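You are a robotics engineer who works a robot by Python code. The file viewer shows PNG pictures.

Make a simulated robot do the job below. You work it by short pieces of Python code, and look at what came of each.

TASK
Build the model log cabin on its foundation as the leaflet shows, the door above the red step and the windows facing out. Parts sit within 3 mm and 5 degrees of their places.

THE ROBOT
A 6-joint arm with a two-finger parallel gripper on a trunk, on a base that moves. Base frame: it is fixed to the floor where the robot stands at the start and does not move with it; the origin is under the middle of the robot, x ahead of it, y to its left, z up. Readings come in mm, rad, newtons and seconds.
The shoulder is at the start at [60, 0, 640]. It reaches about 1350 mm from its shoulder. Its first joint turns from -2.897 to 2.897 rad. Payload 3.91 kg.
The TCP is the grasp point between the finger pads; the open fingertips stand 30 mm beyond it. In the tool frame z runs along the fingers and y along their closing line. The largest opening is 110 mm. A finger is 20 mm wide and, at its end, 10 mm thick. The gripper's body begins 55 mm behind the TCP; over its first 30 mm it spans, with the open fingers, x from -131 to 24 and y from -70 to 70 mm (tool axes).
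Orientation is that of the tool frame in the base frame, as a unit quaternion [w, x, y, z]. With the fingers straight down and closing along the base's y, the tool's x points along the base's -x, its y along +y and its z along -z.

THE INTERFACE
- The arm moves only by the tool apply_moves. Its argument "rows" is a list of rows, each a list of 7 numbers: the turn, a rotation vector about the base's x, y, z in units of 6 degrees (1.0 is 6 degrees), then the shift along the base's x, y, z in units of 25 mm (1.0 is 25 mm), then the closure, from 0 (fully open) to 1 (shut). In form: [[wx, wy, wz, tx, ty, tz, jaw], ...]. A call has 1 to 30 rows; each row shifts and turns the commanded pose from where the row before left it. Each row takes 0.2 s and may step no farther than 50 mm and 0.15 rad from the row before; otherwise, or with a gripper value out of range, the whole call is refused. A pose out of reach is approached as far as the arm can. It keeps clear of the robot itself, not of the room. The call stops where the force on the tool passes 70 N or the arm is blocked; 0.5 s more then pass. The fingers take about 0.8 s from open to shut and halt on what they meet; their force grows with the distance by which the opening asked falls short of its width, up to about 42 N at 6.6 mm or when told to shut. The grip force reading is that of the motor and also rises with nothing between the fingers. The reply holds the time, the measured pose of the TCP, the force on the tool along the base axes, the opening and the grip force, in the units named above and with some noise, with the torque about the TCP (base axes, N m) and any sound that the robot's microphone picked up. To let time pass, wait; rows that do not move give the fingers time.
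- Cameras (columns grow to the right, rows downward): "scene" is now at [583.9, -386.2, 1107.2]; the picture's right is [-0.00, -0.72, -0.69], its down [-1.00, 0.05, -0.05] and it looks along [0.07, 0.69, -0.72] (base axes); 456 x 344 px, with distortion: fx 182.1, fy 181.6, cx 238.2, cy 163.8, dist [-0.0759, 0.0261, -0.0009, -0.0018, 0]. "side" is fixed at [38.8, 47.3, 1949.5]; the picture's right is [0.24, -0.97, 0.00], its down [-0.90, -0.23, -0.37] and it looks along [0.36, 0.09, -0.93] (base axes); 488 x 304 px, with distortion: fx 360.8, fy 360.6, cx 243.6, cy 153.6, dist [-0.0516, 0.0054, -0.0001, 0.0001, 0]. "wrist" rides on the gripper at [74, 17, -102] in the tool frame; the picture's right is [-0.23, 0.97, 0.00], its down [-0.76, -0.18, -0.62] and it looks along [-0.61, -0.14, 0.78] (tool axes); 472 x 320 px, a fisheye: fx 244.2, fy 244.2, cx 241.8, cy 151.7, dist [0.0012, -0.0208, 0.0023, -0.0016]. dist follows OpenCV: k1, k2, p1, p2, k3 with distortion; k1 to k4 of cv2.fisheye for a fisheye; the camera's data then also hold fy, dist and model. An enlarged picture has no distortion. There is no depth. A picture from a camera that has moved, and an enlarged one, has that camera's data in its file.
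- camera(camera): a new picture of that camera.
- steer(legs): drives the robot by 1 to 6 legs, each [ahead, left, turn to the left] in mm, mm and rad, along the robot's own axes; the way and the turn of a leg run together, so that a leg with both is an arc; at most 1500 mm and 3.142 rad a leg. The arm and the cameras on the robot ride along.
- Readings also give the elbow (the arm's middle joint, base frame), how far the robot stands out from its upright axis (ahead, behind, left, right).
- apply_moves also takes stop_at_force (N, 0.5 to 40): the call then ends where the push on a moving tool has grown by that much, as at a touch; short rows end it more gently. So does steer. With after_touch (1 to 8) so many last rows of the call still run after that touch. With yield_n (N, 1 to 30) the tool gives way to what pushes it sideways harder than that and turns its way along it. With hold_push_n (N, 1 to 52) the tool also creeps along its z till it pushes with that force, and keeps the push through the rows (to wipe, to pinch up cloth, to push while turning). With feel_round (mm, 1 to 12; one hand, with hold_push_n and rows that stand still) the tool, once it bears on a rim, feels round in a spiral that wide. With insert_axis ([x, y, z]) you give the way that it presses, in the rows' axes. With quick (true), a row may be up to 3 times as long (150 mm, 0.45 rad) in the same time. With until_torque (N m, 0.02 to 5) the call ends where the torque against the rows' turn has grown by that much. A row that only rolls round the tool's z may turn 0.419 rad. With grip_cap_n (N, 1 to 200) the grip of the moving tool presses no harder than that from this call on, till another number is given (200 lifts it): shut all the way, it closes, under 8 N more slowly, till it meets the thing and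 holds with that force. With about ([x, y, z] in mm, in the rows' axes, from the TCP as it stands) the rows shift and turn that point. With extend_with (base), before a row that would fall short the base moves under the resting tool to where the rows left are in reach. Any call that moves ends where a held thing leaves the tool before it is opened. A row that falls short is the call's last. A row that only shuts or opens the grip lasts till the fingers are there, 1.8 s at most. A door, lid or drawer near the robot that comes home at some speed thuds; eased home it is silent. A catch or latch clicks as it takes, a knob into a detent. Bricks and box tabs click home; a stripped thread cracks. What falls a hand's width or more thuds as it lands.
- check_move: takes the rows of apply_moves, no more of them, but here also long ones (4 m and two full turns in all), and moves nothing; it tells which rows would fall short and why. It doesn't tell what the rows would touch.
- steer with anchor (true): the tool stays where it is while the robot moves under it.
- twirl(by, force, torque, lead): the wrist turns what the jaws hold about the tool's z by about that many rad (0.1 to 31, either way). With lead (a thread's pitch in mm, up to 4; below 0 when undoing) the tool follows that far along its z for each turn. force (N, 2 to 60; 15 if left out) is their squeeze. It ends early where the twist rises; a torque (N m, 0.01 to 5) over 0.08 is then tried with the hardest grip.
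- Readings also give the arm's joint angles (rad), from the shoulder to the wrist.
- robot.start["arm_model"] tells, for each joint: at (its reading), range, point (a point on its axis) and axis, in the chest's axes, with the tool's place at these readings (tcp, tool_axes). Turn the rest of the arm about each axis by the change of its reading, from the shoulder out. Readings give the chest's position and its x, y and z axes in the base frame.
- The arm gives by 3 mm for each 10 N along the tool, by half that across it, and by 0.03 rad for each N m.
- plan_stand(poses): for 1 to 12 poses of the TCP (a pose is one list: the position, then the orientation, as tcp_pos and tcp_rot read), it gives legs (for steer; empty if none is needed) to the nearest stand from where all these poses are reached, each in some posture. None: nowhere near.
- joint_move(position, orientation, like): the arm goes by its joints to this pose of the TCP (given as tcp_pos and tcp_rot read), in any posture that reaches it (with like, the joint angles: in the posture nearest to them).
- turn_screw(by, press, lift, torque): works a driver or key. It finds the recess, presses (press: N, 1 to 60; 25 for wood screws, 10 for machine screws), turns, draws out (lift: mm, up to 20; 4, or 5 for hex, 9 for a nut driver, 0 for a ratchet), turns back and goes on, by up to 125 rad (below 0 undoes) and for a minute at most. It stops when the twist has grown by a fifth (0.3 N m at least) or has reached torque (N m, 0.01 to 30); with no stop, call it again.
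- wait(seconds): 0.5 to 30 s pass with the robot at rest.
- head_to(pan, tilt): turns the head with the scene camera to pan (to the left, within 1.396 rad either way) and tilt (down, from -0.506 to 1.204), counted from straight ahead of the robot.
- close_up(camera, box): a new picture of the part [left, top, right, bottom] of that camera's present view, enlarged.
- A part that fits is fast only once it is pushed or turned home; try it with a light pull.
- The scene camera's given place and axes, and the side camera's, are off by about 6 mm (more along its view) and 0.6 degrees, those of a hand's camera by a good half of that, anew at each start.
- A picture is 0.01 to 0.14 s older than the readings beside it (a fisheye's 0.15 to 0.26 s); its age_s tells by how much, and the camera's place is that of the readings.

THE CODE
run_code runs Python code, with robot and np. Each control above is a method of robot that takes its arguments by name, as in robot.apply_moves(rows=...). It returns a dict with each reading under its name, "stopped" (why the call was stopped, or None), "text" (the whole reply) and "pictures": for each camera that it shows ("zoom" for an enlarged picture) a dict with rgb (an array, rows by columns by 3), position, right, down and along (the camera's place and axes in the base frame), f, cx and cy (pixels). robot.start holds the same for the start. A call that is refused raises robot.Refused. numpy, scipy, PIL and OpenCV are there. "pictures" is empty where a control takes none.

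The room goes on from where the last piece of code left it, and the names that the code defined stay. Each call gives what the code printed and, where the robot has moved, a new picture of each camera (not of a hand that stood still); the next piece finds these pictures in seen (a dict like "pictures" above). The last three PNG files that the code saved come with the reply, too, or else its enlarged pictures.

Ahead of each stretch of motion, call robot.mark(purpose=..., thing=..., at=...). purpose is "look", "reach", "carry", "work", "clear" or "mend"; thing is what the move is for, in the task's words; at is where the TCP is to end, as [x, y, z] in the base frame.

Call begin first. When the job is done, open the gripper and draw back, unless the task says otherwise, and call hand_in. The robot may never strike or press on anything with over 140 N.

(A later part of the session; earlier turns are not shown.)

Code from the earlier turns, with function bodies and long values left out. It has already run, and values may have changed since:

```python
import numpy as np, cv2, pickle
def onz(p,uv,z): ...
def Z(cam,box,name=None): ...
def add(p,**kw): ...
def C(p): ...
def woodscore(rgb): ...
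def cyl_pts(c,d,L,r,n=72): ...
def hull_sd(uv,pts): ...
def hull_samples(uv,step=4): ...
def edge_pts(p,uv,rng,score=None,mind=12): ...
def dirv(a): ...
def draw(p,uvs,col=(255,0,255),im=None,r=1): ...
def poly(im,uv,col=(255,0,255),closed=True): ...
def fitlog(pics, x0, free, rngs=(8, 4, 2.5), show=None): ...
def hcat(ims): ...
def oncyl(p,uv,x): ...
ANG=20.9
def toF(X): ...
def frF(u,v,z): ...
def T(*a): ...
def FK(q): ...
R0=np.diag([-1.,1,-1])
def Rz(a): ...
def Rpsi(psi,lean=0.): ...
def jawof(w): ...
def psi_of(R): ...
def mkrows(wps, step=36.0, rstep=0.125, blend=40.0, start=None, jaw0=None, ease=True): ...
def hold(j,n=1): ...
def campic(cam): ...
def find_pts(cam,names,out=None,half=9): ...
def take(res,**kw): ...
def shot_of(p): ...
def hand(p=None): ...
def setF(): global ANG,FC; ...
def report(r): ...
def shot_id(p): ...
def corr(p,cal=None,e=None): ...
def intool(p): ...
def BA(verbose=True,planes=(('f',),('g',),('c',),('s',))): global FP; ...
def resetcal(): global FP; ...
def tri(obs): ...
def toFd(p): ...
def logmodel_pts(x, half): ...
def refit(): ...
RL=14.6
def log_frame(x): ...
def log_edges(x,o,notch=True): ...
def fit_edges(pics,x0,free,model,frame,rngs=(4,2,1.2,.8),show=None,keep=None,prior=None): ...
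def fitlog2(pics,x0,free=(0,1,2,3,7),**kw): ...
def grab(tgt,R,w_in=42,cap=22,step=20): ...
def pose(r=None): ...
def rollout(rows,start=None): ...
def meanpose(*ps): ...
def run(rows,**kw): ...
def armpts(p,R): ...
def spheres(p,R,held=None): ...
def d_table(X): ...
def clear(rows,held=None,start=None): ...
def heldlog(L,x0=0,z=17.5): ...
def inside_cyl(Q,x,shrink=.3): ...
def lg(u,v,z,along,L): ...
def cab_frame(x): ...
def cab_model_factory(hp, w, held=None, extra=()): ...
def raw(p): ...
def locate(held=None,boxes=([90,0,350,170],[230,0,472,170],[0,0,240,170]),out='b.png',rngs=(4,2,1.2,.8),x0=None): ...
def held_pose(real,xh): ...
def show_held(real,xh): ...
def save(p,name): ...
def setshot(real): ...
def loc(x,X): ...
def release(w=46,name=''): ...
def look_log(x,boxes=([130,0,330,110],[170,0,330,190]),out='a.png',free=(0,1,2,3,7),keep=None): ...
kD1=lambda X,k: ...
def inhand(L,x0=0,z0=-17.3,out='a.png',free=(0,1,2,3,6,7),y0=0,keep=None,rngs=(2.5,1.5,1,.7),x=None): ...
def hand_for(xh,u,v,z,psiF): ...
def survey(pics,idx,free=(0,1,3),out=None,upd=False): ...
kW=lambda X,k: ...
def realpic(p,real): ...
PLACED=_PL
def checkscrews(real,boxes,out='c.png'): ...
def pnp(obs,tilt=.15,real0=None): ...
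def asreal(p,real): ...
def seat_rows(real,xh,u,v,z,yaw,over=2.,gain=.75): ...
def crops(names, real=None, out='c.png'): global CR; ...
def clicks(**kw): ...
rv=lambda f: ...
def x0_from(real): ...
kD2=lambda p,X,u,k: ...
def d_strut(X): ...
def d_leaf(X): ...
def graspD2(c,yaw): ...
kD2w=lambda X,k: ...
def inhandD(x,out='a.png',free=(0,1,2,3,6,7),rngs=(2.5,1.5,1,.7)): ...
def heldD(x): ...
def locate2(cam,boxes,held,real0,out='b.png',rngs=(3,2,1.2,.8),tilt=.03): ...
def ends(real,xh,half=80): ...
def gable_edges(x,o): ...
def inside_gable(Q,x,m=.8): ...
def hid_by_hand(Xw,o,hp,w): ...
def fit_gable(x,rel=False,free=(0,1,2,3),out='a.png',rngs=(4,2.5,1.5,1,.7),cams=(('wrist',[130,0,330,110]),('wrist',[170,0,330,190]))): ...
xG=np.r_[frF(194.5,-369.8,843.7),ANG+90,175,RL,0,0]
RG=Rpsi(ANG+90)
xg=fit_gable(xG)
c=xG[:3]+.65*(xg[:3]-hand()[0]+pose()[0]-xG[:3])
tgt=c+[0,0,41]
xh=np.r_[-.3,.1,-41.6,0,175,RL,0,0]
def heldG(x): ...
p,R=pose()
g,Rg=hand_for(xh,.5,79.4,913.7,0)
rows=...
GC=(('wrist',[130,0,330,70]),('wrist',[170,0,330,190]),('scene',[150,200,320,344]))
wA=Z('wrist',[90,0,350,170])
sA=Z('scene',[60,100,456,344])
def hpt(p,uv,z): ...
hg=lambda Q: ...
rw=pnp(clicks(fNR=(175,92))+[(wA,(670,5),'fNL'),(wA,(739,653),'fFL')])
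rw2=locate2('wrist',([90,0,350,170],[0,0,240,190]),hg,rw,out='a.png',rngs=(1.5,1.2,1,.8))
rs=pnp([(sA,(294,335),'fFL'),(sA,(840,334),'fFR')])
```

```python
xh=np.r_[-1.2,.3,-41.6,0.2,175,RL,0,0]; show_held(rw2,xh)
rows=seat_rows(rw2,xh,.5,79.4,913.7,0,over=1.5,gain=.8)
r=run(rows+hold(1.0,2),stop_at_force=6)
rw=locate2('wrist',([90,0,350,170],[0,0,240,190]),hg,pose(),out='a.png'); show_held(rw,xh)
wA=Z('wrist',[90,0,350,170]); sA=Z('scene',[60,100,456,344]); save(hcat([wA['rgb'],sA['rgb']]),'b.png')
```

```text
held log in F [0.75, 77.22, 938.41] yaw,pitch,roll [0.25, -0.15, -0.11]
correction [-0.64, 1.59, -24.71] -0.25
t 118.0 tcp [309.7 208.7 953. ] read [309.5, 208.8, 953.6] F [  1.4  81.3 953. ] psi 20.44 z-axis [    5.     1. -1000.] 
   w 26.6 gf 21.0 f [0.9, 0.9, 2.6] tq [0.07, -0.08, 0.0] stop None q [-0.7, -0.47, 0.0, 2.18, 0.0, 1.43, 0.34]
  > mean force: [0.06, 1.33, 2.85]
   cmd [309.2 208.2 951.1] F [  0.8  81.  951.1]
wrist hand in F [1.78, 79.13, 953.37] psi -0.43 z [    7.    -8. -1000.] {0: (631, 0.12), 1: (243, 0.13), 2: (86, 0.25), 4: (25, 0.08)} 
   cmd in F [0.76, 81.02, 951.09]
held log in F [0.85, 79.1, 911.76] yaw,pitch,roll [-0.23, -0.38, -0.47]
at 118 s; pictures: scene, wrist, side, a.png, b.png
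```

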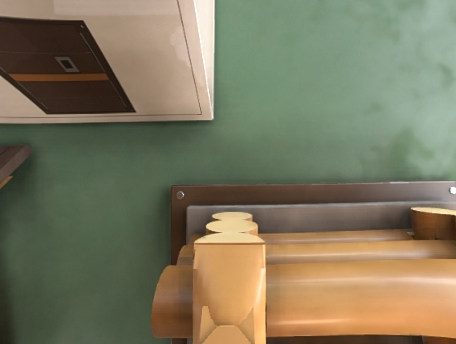

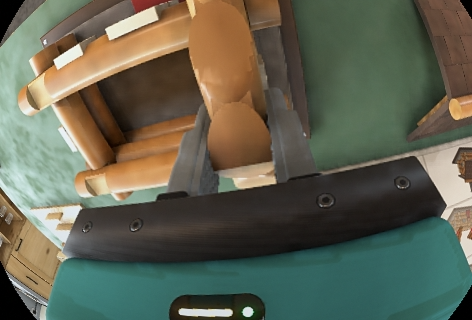

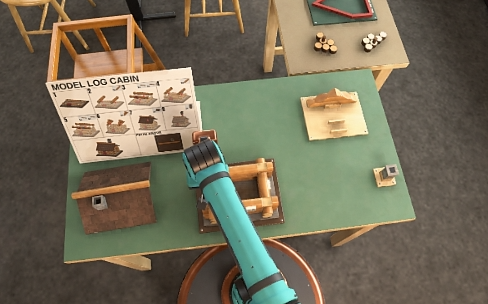

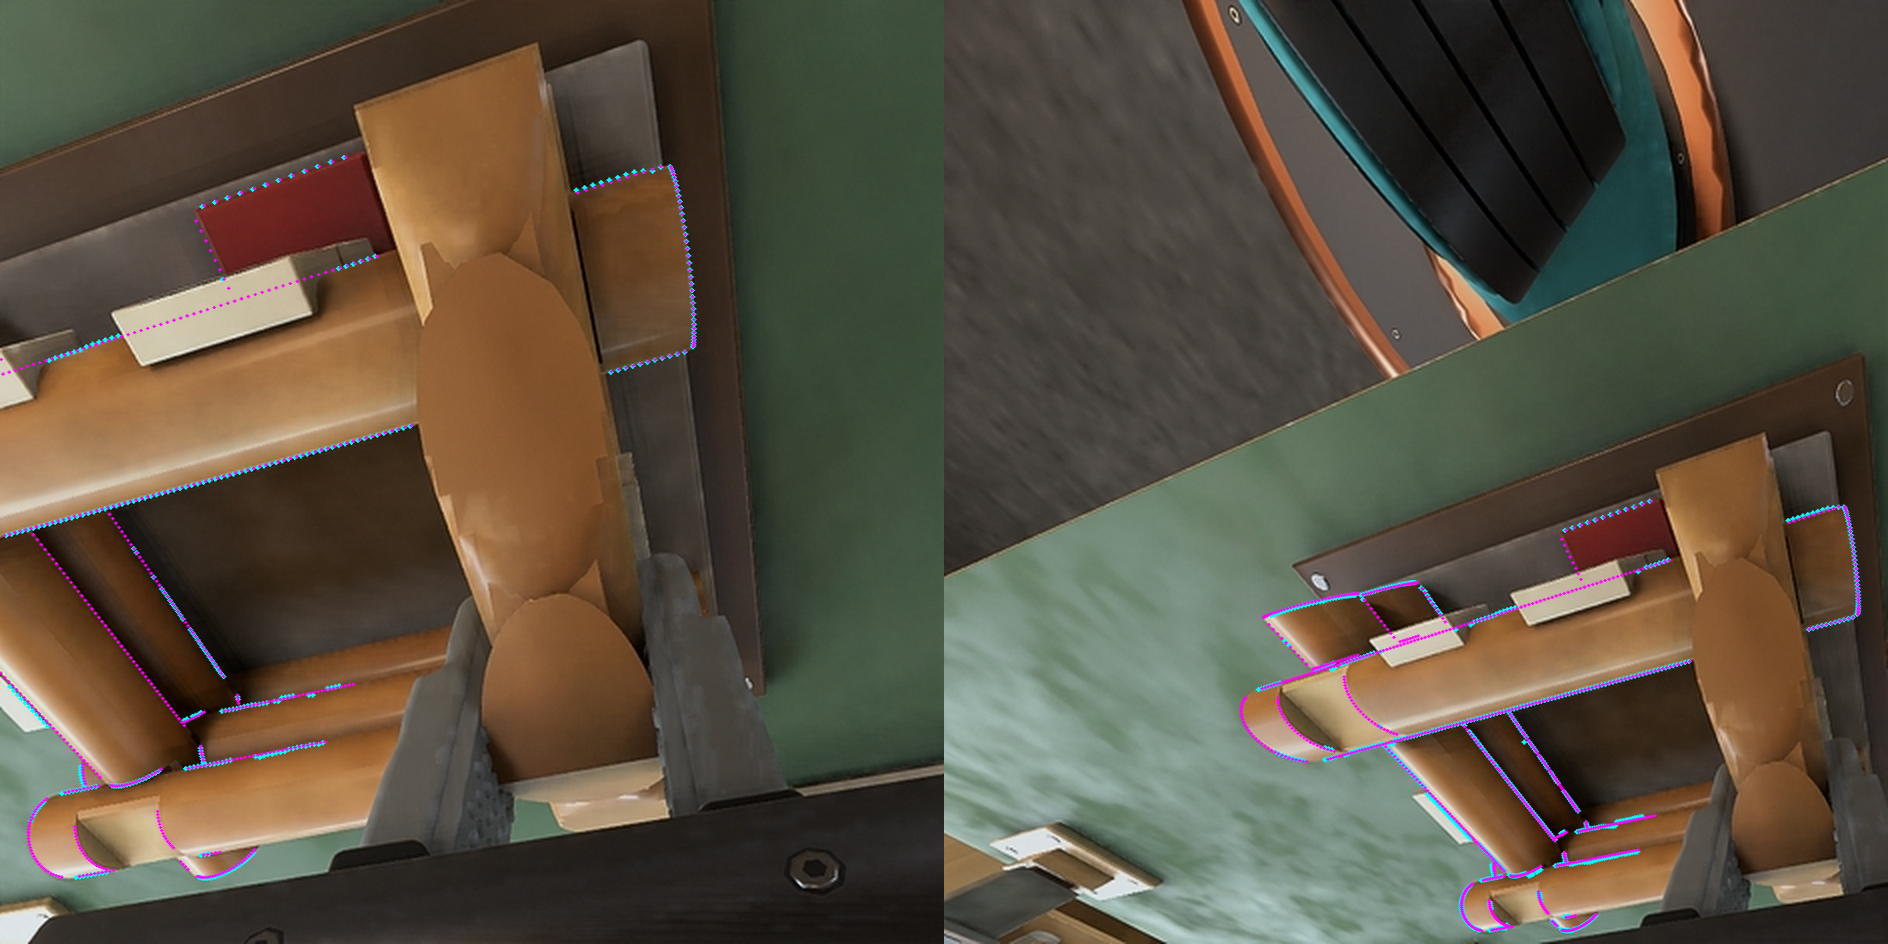

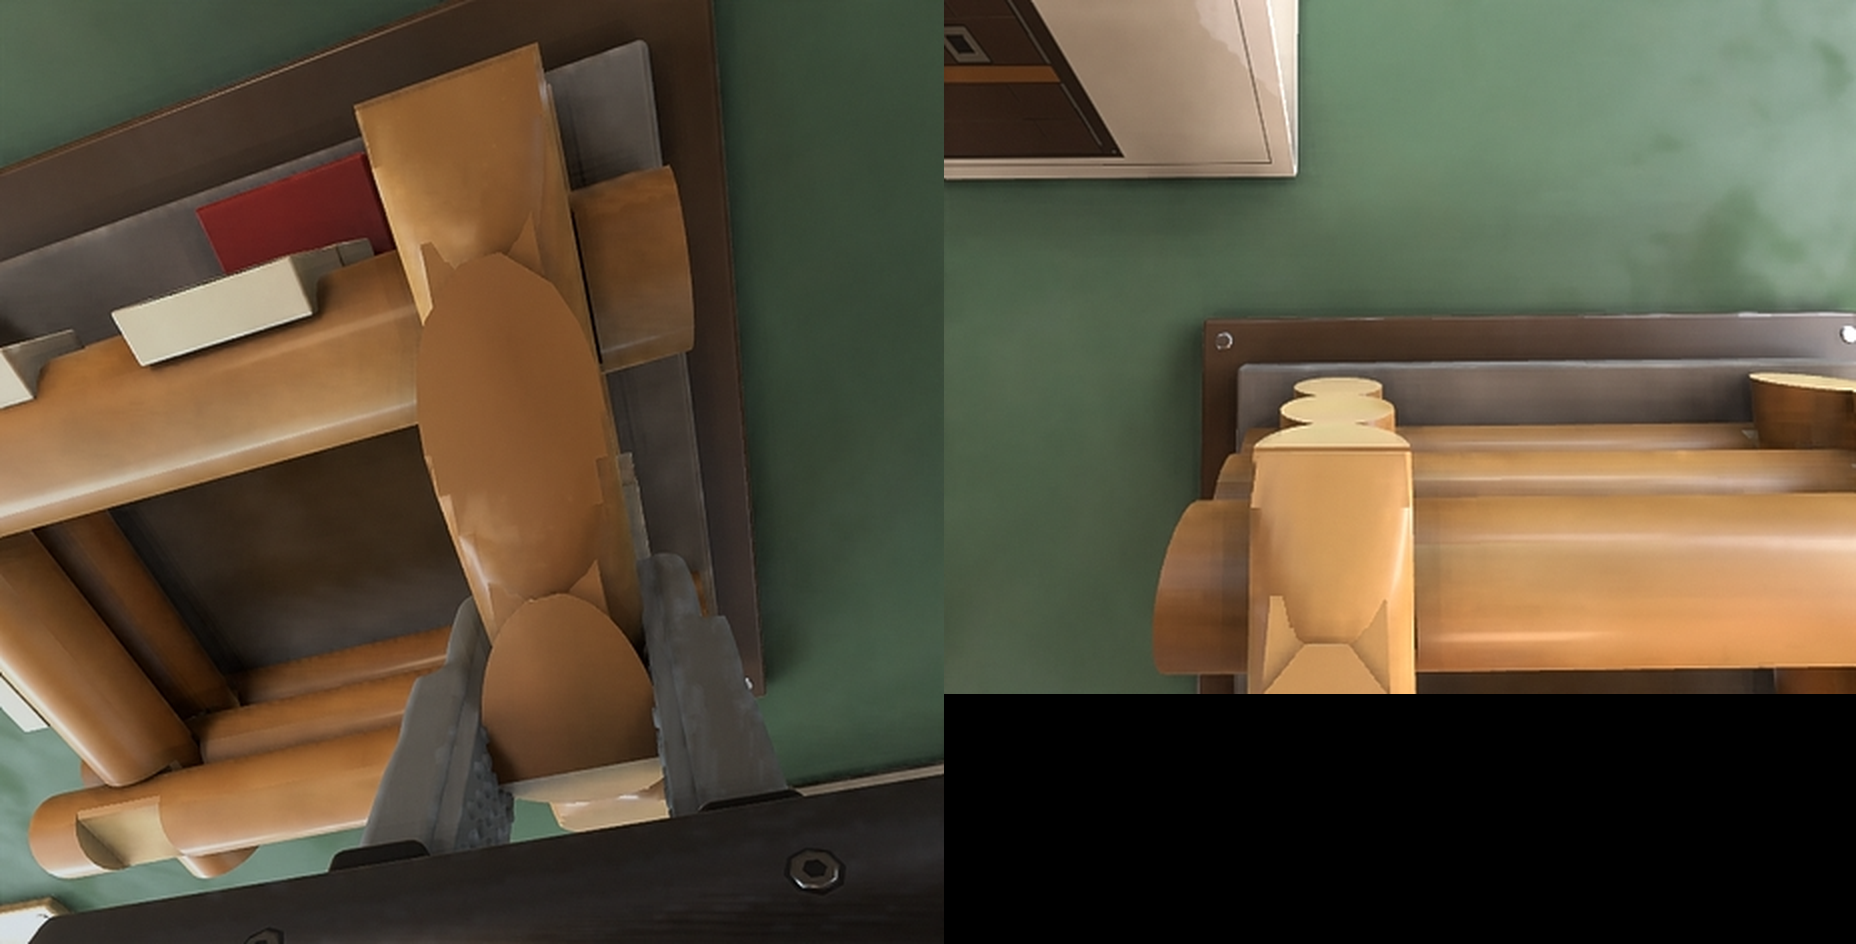

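```python
GAB=[np.array([.7,79.1,913.6,0,175,RL,0,0.])]
p,R=pose(); xG=np.r_[frF(294.4,-369.6,843.5),ANG+90,175,RL,0,0]
rows=mkrows([(p+[0,0,78],R,jawof(46)),(frF(140,-200,1025),Rpsi(ANG+55),jawof(52)),(np.r_[xG[:2],985],RG,jawof(54)),(np.r_[xG[:2],940],RG,jawof(54))],blend=[16,100,28],jaw0=jawof(46),step=42,rstep=.14)+hold(jawof(54),2)
clear(rows)
release(46,'first gable')
robot.mark(purpose='reach',thing='second gable',at=np.r_[xG[:2],884].tolist())
r=run(rows)
xg=fit_gable(xG); print('vs map, cmd frame',xg[:3]-hand()[0]+pose()[0]-xG[:3])
cab=Z('side',[190,150,290,235],'b.png'); survey([cab],range(8,len(PLACED)))
def gable_side(pics,l,out=None,free=(0,1,3)):
    x,e=fit_edges(pics,np.r_[frF(*l[:3]),l[3]+ANG,l[4:]],free,gable_edges,log_frame,rngs=(2.5,1.8,1.2),show=out); print('gable at',toF(x[:3]).round(2).tolist(),'yaw %.2f'%(x[3]-ANG),x[6:],e)
gable_side([cab],GAB[0],'b.png')
```

```text
rows 20 clear: {}
every row is in reach
t 118.6 tcp [310.3 207.5 951.5] read [308.3, 206.7, 950.8] F [  1.6  80.  951.5] psi 20.32 z-axis [    4.     1. -1000.] 
   w 45.8 gf 0.0 f [0.4, 0.3, -0.1] tq [-0.01, -0.01, -0.01] stop None q [-0.7, -0.47, 0.0, 2.18, 0.0, 1.42, 0.34]
  > mean force: [-0.06, 0.16, 1.23]
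   cmd [309.2 208.2 951.1] F [  0.8  81.  951.1]
t 122.8 tcp [ 742.1 -108.7  940.8] read [742.6, -108.8, 939.7] F [ 293.4 -368.7  940.8] psi 110.59 z-axis [   -1.     5. -1000.] 
   w 53.9 gf 0.1 f [0.9, 0.6, 0.1] tq [0.01, -0.03, 0.0] stop None q [0.16, 0.16, 0.0, 1.62, 0.0, 1.36, -2.09]
  > mean force: [0.19, -0.17, -0.32]
   cmd [ 743.4 -109.2  940. ] F [ 294.4 -369.6  940. ]
gable [743.74, -107.81, 841.3, 110.89, 175.0, 14.6, 0.0, 0.0] {1: (42, 0.6), 2: (267, 0.15), 3: (34, 0.07)}
vs map, cmd frame [ 1.6  0.9 -3. ]
8 at [56.4, -1.84, 898.85] off [0.3, -0.04, 0.0] yaw 0.21 pitch 0.00 {0: (216, 0.24), 1: (66, 0.31), 2: (80, 0.22)}
9 at [-53.94, -0.19, 898.85] off [0.36, 0.41, 0.0] yaw -0.12 pitch 0.00 {0: (222, 0.14), 1: (60, 0.09), 2: (82, 0.15)}
gable at [1.06, 78.8, 913.6] yaw -0.40 [0. 0.] {1: (34, 0.42), 2: (166, 0.27), 3: (17, 0.04)}
at 123 s; pictures: scene, wrist, side, a.png, b.png
```

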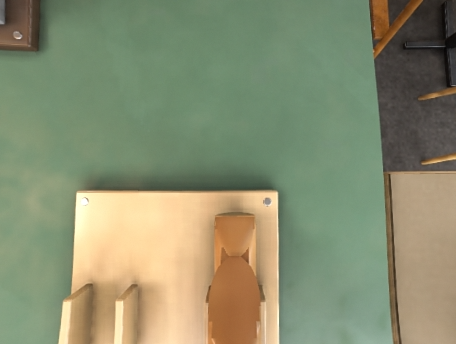

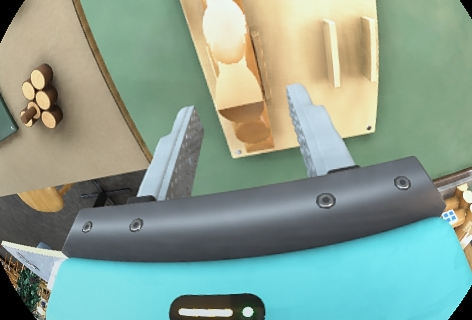

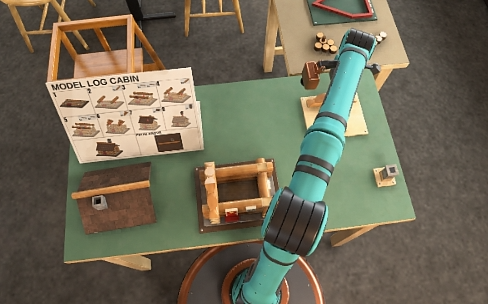

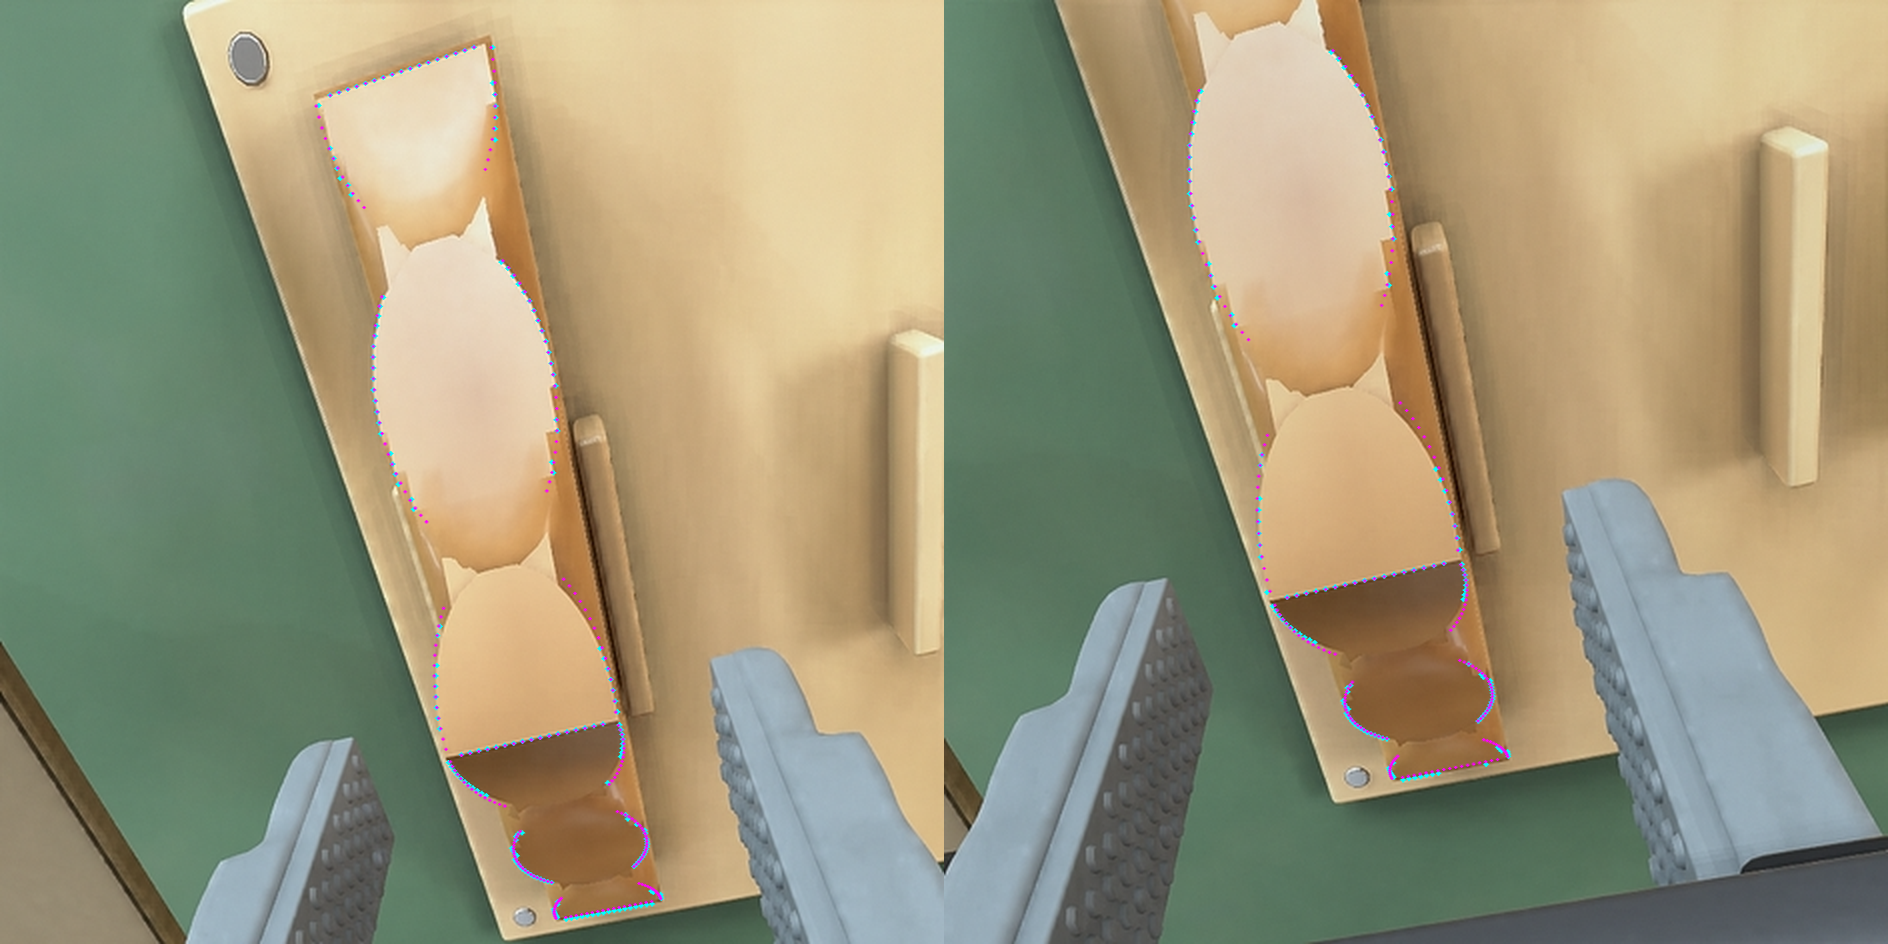

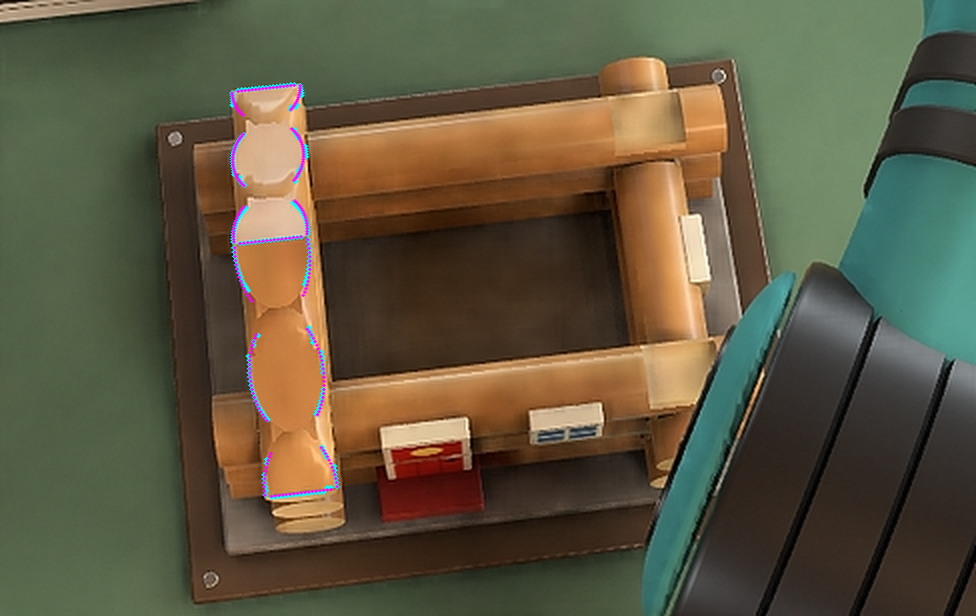

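```python
c=xG[:3]+.7*(xg[:3]-hand()[0]+pose()[0]-xG[:3]); tgt=c+[0,0,41.3]
r=grab(tgt,Rpsi(xg[3]),w_in=44)
x1=fit_gable(np.r_[0,0,-41,0,175,RL,0,0],rel=True,free=(0,1,2,3,6),cams=GC[:2],out=None)
wA=Z('wrist',[90,0,350,170]); sA=Z('scene',[60,100,456,344]); save(hcat([wA['rgb'],sA['rgb']]),'b.png')
```

```text
t 125.7 tcp [ 743.4 -108.8  882.3] read [743.3, -109.7, 882.9] F [ 294.5 -369.2  882.3] psi 111.08 z-axis [    1.     6. -1000.] 
   w 26.7 gf 20.0 f [-2.2, 0.1, 1.2] tq [-0.04, 0.05, 0.0] stop None q [0.16, 0.18, 0.0, 1.7, 0.0, 1.25, -2.1]
  > mean force: [0.1, 0.18, 0.66]
   cmd [ 744.5 -108.6  882.7] F [ 295.7 -369.4  882.7]
gable [1.53, 0.07, -39.03, -0.14, 175.0, 14.6, -1.29, 0.0] {1: (17, 0.03), 2: (114, 0.1)}
at 126 s; pictures: scene, wrist, side, b.png
```

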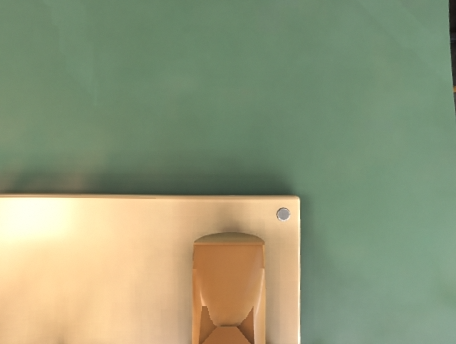

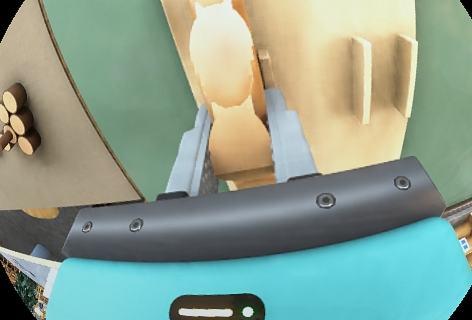

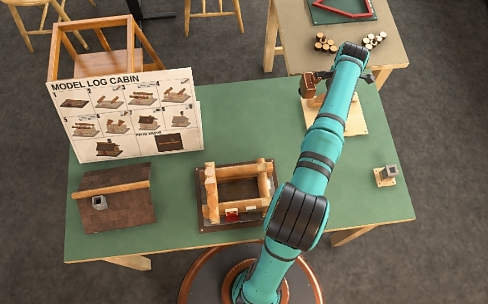

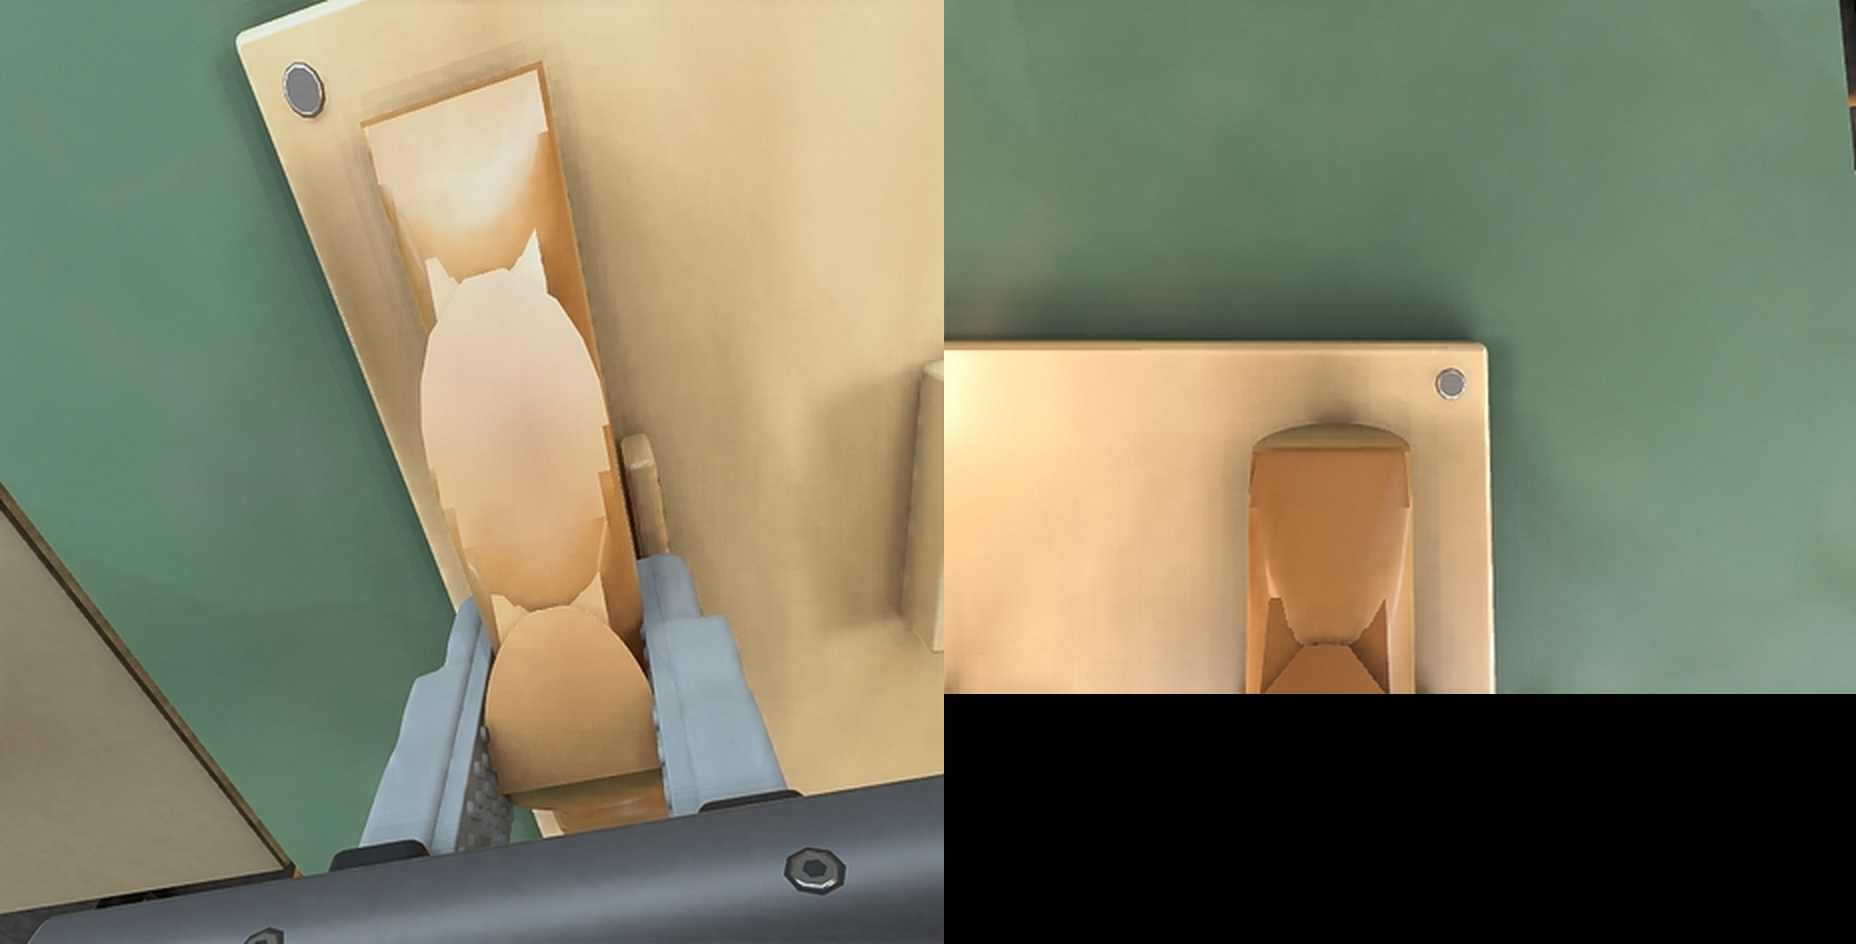

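```python
for z in (-40.,-41.):
    a,b=hpt(wA,(360,124),z),hpt(wA,(543,61),z); print('wrist end',z,(a+b)/2,np.linalg.norm(a-b).round(2))
a,b=hpt(sA,(308,446),-38),hpt(sA,(466,447),-38); print('scene end',(a+b)/2,np.linalg.norm(a-b).round(2))
xh=np.r_[1.0,.2,-40.3,0.1,175,RL,0,0]
p,R=pose(); g,Rg=hand_for(xh,.5,-80.6,913.7,0)
rows=mkrows([(p+[0,0,110],R,1.0),(g+[0,0,45],Rg,1.0),(g+[0,0,22],Rg,1.0)],blend=[60,20],step=38,rstep=.14)+hold(1.0,2)
clear(rows,heldG(xh))
for a,b in rollout(rows)[:5]: print(toF(a),round(psi_of(b)%360-ANG))
```

```text
wrist end -40.0 [-86.9   0.2 -40. ] 29.41
wrist end -41.0 [-87.    0.1 -41. ] 29.62
scene end [ 87.3  -0.1 -38. ] 28.88
rows 18 clear: {}
every row is in reach
[ 295.7 -369.4  901. ] 90
[ 295.7 -369.4  937.7] 90
[ 289.  -362.9  972.5] 88
[ 267.3 -341.7  991.4] 82
[ 241.9 -317.   993.8] 74
at 126 s; pictures: scene, wrist, side
```

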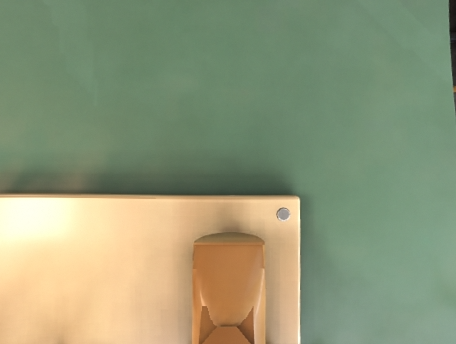

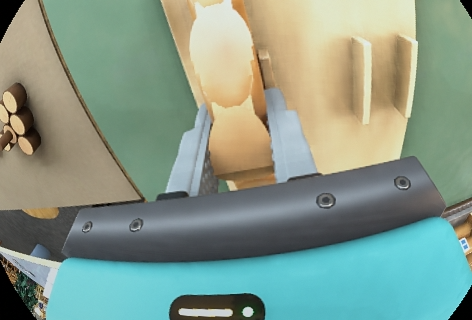

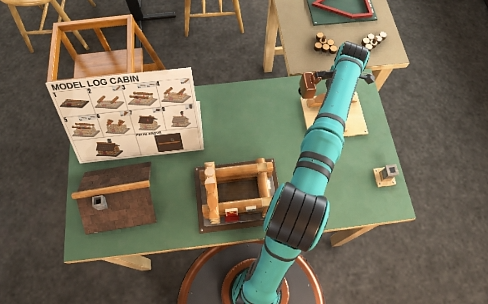

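```python
xh=np.r_[.6,.1,-39.8,0,175,RL,0,0]
g,Rg=hand_for(xh,.5,-80.6,913.7,0)
rows=mkrows([(p+[0,0,110],R,1.0),(g+[0,0,45],Rg,1.0),(g+[0,0,22],Rg,1.0)],blend=[60,20],step=38,rstep=.14)+hold(1.0,2)
robot.mark(purpose='carry',thing='second gable',at=g.tolist())
r=run(rows)
def hg(Q): return inside_gable(Q,xh,1.)
_cm=cab_model_factory
def cab_model_factory(hp,w,held=None,extra=()):
    m=_cm(hp,w,held,extra)
    def model(x,o):
        X,T_,K=m(x,o); c,R=cab_frame(x); oF=R.T@(o-c); d=oF-X; d/=np.linalg.norm(d,axis=1,keepdims=True); Q=X[:,None]+d[:,None]*np.arange(1,200,1.5)[None,:,None]
        hid=np.zeros(len(X),bool)
        for gb in GAB: hid|=inside_gable(Q,gb,1.).any(1)
        return X[~hid],T_[~hid],K[~hid]
    return model
crops(['fNR','fNL']); wA=Z('wrist',[90,0,350,170]); sA=Z('scene',[0,100,396,344]); save(hcat([wA['rgb'],sA['rgb']]),'b.png')
```

```text
t 130.1 tcp [363.3  56.4 974.7] read [361.9, 56.5, 972.8] F [ -2.4 -80.1 974.7] psi 20.72 z-axis [    2.    -6. -1000.] 
   w 26.7 gf 20.7 f [0.3, -0.4, -1.7] tq [0.03, -0.03, -0.02] stop None q [-0.19, -0.5, 0.0, 2.16, -0.0, 1.48, -0.18]
  > mean force: [0.0, 0.11, -1.02]
   cmd [365.7  56.6 975.5] F [ -0.1 -80.7 975.5]
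at 130 s; pictures: scene, wrist, side, c.png, b.png
```

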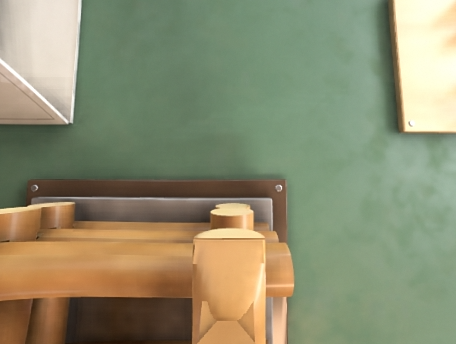

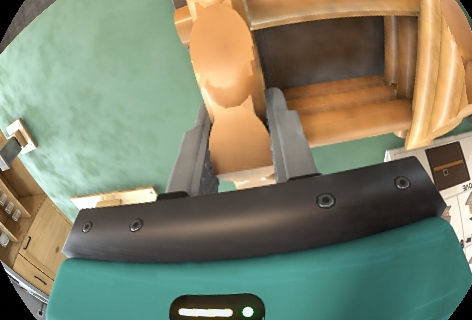

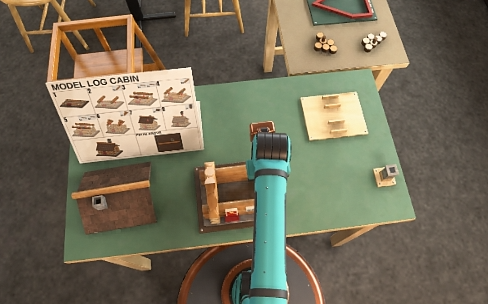

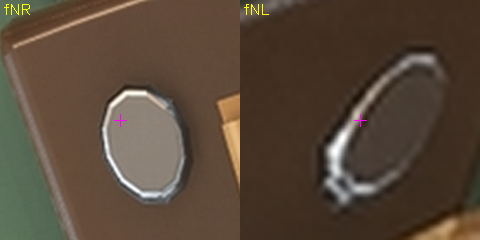

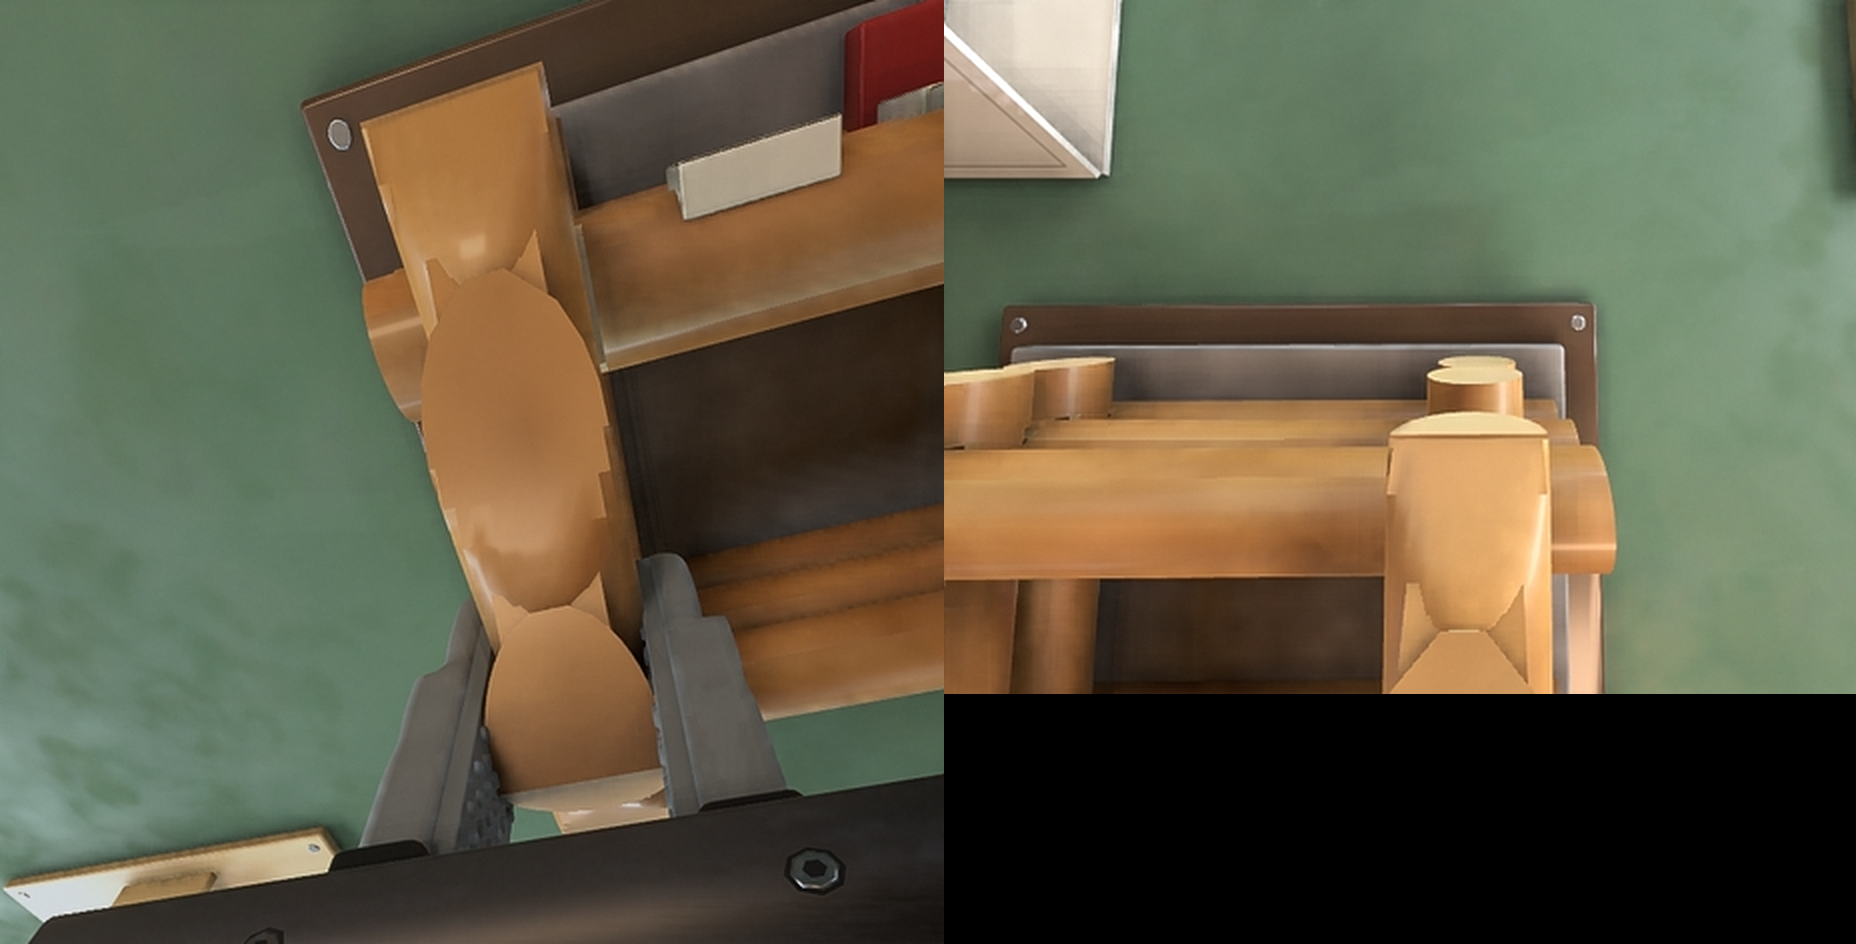

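```python
rw=pnp(clicks(fNR=(141,143),fNL=(393,123))); show_held(rw,xh)
rw2=locate2('wrist',([90,0,350,170],[230,0,472,170]),hg,rw,out='a.png',rngs=(1.2,1.2,1,.8)); show_held(rw2,xh); ends(rw2,xh,55)
rs=pnp([(sA,(1018-944,324),'fFL'),(sA,(1578-944,322),'fFR')])
q=realpic(sA,rs); a,b=onz(q,(1391-944,434),toF(rs[0])[2]-38),onz(q,(1548-944,434),toF(rs[0])[2]-38); print('far end by scene',toF((a+b)/2),np.linalg.norm(a-b))
```

```text
pnp hand in F [-1.48, -80.97, 975.09] psi -0.17 [   -0.    -6. -1000.] res mm [-0.01, -0.01, 0.01, 0.03]
held log in F [-0.88, -81.13, 935.29] yaw,pitch,roll [-0.17, 0.0, -0.37]
wrist hand in F [-1.95, -81.56, 974.51] psi 0.01 z [    5.     0. -1000.] {0: (534, 0.09), 1: (74, 0.17), 2: (58, 0.05), 4: (36, 0.35)} 
   cmd in F [-0.1, -80.7, 975.5]
held log in F [-1.14, -81.45, 934.71] yaw,pitch,roll [0.01, -0.3, 0.01]
   notches at [-56.13, -81.46, 934.42] [53.86, -81.44, 935.0]
pnp hand in F [-3.0, -81.99, 975.19] psi 0.01 [   -0.    -6. -1000.] res mm [-0.0, 0.01, 0.01, -0.0]
far end by scene [ 86.9 -81.3 937.2] 28.312752101649945
at 130 s; pictures: a.png
```

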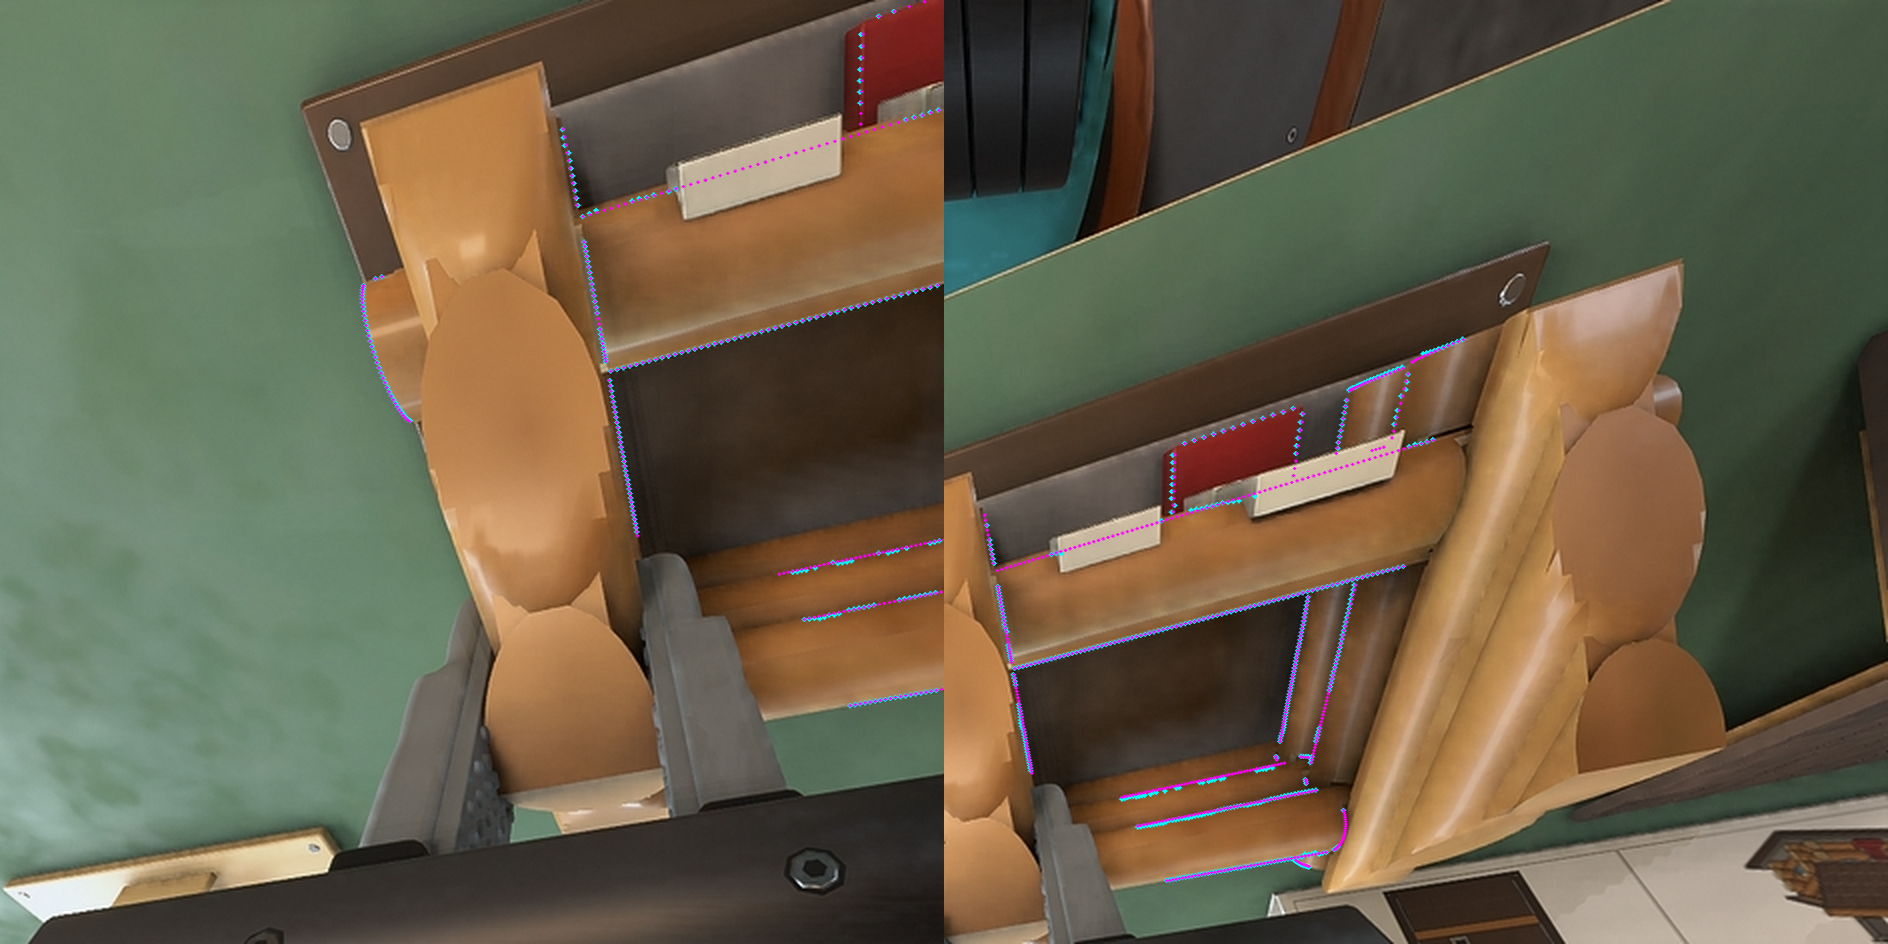

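```python
import inspect
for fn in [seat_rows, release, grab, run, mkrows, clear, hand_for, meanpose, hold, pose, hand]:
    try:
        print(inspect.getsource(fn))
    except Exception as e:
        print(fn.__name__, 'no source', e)
print(xh)
print(pose())
rows=seat_rows(meanpose(rw,rw2),xh,.7,-80.8,913.7,0,over=1.5,gain=.8)
print(np.round(rows,3))
```

```text
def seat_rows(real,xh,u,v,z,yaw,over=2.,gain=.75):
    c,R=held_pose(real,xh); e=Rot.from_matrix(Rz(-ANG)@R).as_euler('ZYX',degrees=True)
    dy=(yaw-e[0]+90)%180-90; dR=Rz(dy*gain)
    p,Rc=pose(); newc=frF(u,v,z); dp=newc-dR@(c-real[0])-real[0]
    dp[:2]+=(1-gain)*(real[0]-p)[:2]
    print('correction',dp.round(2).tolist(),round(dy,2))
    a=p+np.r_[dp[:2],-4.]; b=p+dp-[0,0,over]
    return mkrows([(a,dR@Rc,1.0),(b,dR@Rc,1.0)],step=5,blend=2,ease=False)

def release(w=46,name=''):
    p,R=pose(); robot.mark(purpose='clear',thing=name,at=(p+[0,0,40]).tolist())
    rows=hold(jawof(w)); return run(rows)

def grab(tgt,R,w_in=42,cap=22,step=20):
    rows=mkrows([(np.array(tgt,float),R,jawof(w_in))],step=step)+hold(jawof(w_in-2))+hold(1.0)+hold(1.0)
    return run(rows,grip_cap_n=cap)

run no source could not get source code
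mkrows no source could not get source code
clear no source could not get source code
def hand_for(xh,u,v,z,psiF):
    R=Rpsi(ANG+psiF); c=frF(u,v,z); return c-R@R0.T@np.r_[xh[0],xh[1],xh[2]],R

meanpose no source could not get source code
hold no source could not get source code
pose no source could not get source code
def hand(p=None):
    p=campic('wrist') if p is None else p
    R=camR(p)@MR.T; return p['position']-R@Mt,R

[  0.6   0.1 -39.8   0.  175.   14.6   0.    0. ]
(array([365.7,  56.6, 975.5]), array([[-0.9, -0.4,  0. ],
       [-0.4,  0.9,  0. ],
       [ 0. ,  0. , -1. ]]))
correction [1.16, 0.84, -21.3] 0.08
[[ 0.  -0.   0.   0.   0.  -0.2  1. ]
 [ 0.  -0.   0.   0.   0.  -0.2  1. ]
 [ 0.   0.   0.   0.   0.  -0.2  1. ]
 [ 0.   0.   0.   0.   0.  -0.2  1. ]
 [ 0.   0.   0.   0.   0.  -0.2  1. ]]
at 130 s; pictures: none, as the robot has not moved
```

```python
np.set_printoptions(precision=2,suppress=True)
r=run(rows+hold(1.0,2),stop_at_force=6)
print(r['text'])
print(pose()[0])
```

```text
t 131.7 tcp [366.95  57.34 953.9 ] read [366.3, 58.8, 952.4] F [  1.34 -80.49 953.9 ] psi 20.63 z-axis [    6.    -5. -1000.] 
   w 26.7 gf 21.2 f [-1.0, -1.9, 2.6] tq [-0.02, -0.02, -0.04] stop None q [-0.19, -0.49, 0.0, 2.19, -0.0, 1.44, -0.17]
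  > mean force: [-0.94, -2.02, 2.08]
   cmd [366.84  57.48 952.7 ] F [  1.28 -80.33 952.7 ]
clock: 131.7
tcp_pos: [366.3, 58.8, 952.4]
tcp_rot: [0.001, -0.18, 0.984, -0.003]
force: [-1.0, -1.9, 2.6]
mean force: [-0.94, -2.02, 2.08]
ft_torque: [-0.02, -0.02, -0.04]
width: 26.7
gripper_force: 21.2
joint angles: [-0.192, -0.489, 0.0, 2.192, -0.005, 1.436, -0.169]
elbow: [-173.3, -42.3, 1187.1]
joints allow a turn about the tool's z of: [3.142, -2.793]
robot x, y, heading: [3.1, -2.3, 0.001]
stands out: [503.0, 305.0, 305.0, 305.0]
chest position: [60.3, 0.7, 639.7]
chest axes: [[1.0, -0.0001, -0.0005], [0.0001, 1.0, 0.0003], [0.0005, -0.0003, 1.0]]
head pan, tilt: [0.0, -0.07]
[366.84  57.48 952.7 ]
at 132 s; pictures: scene, wrist, side
```

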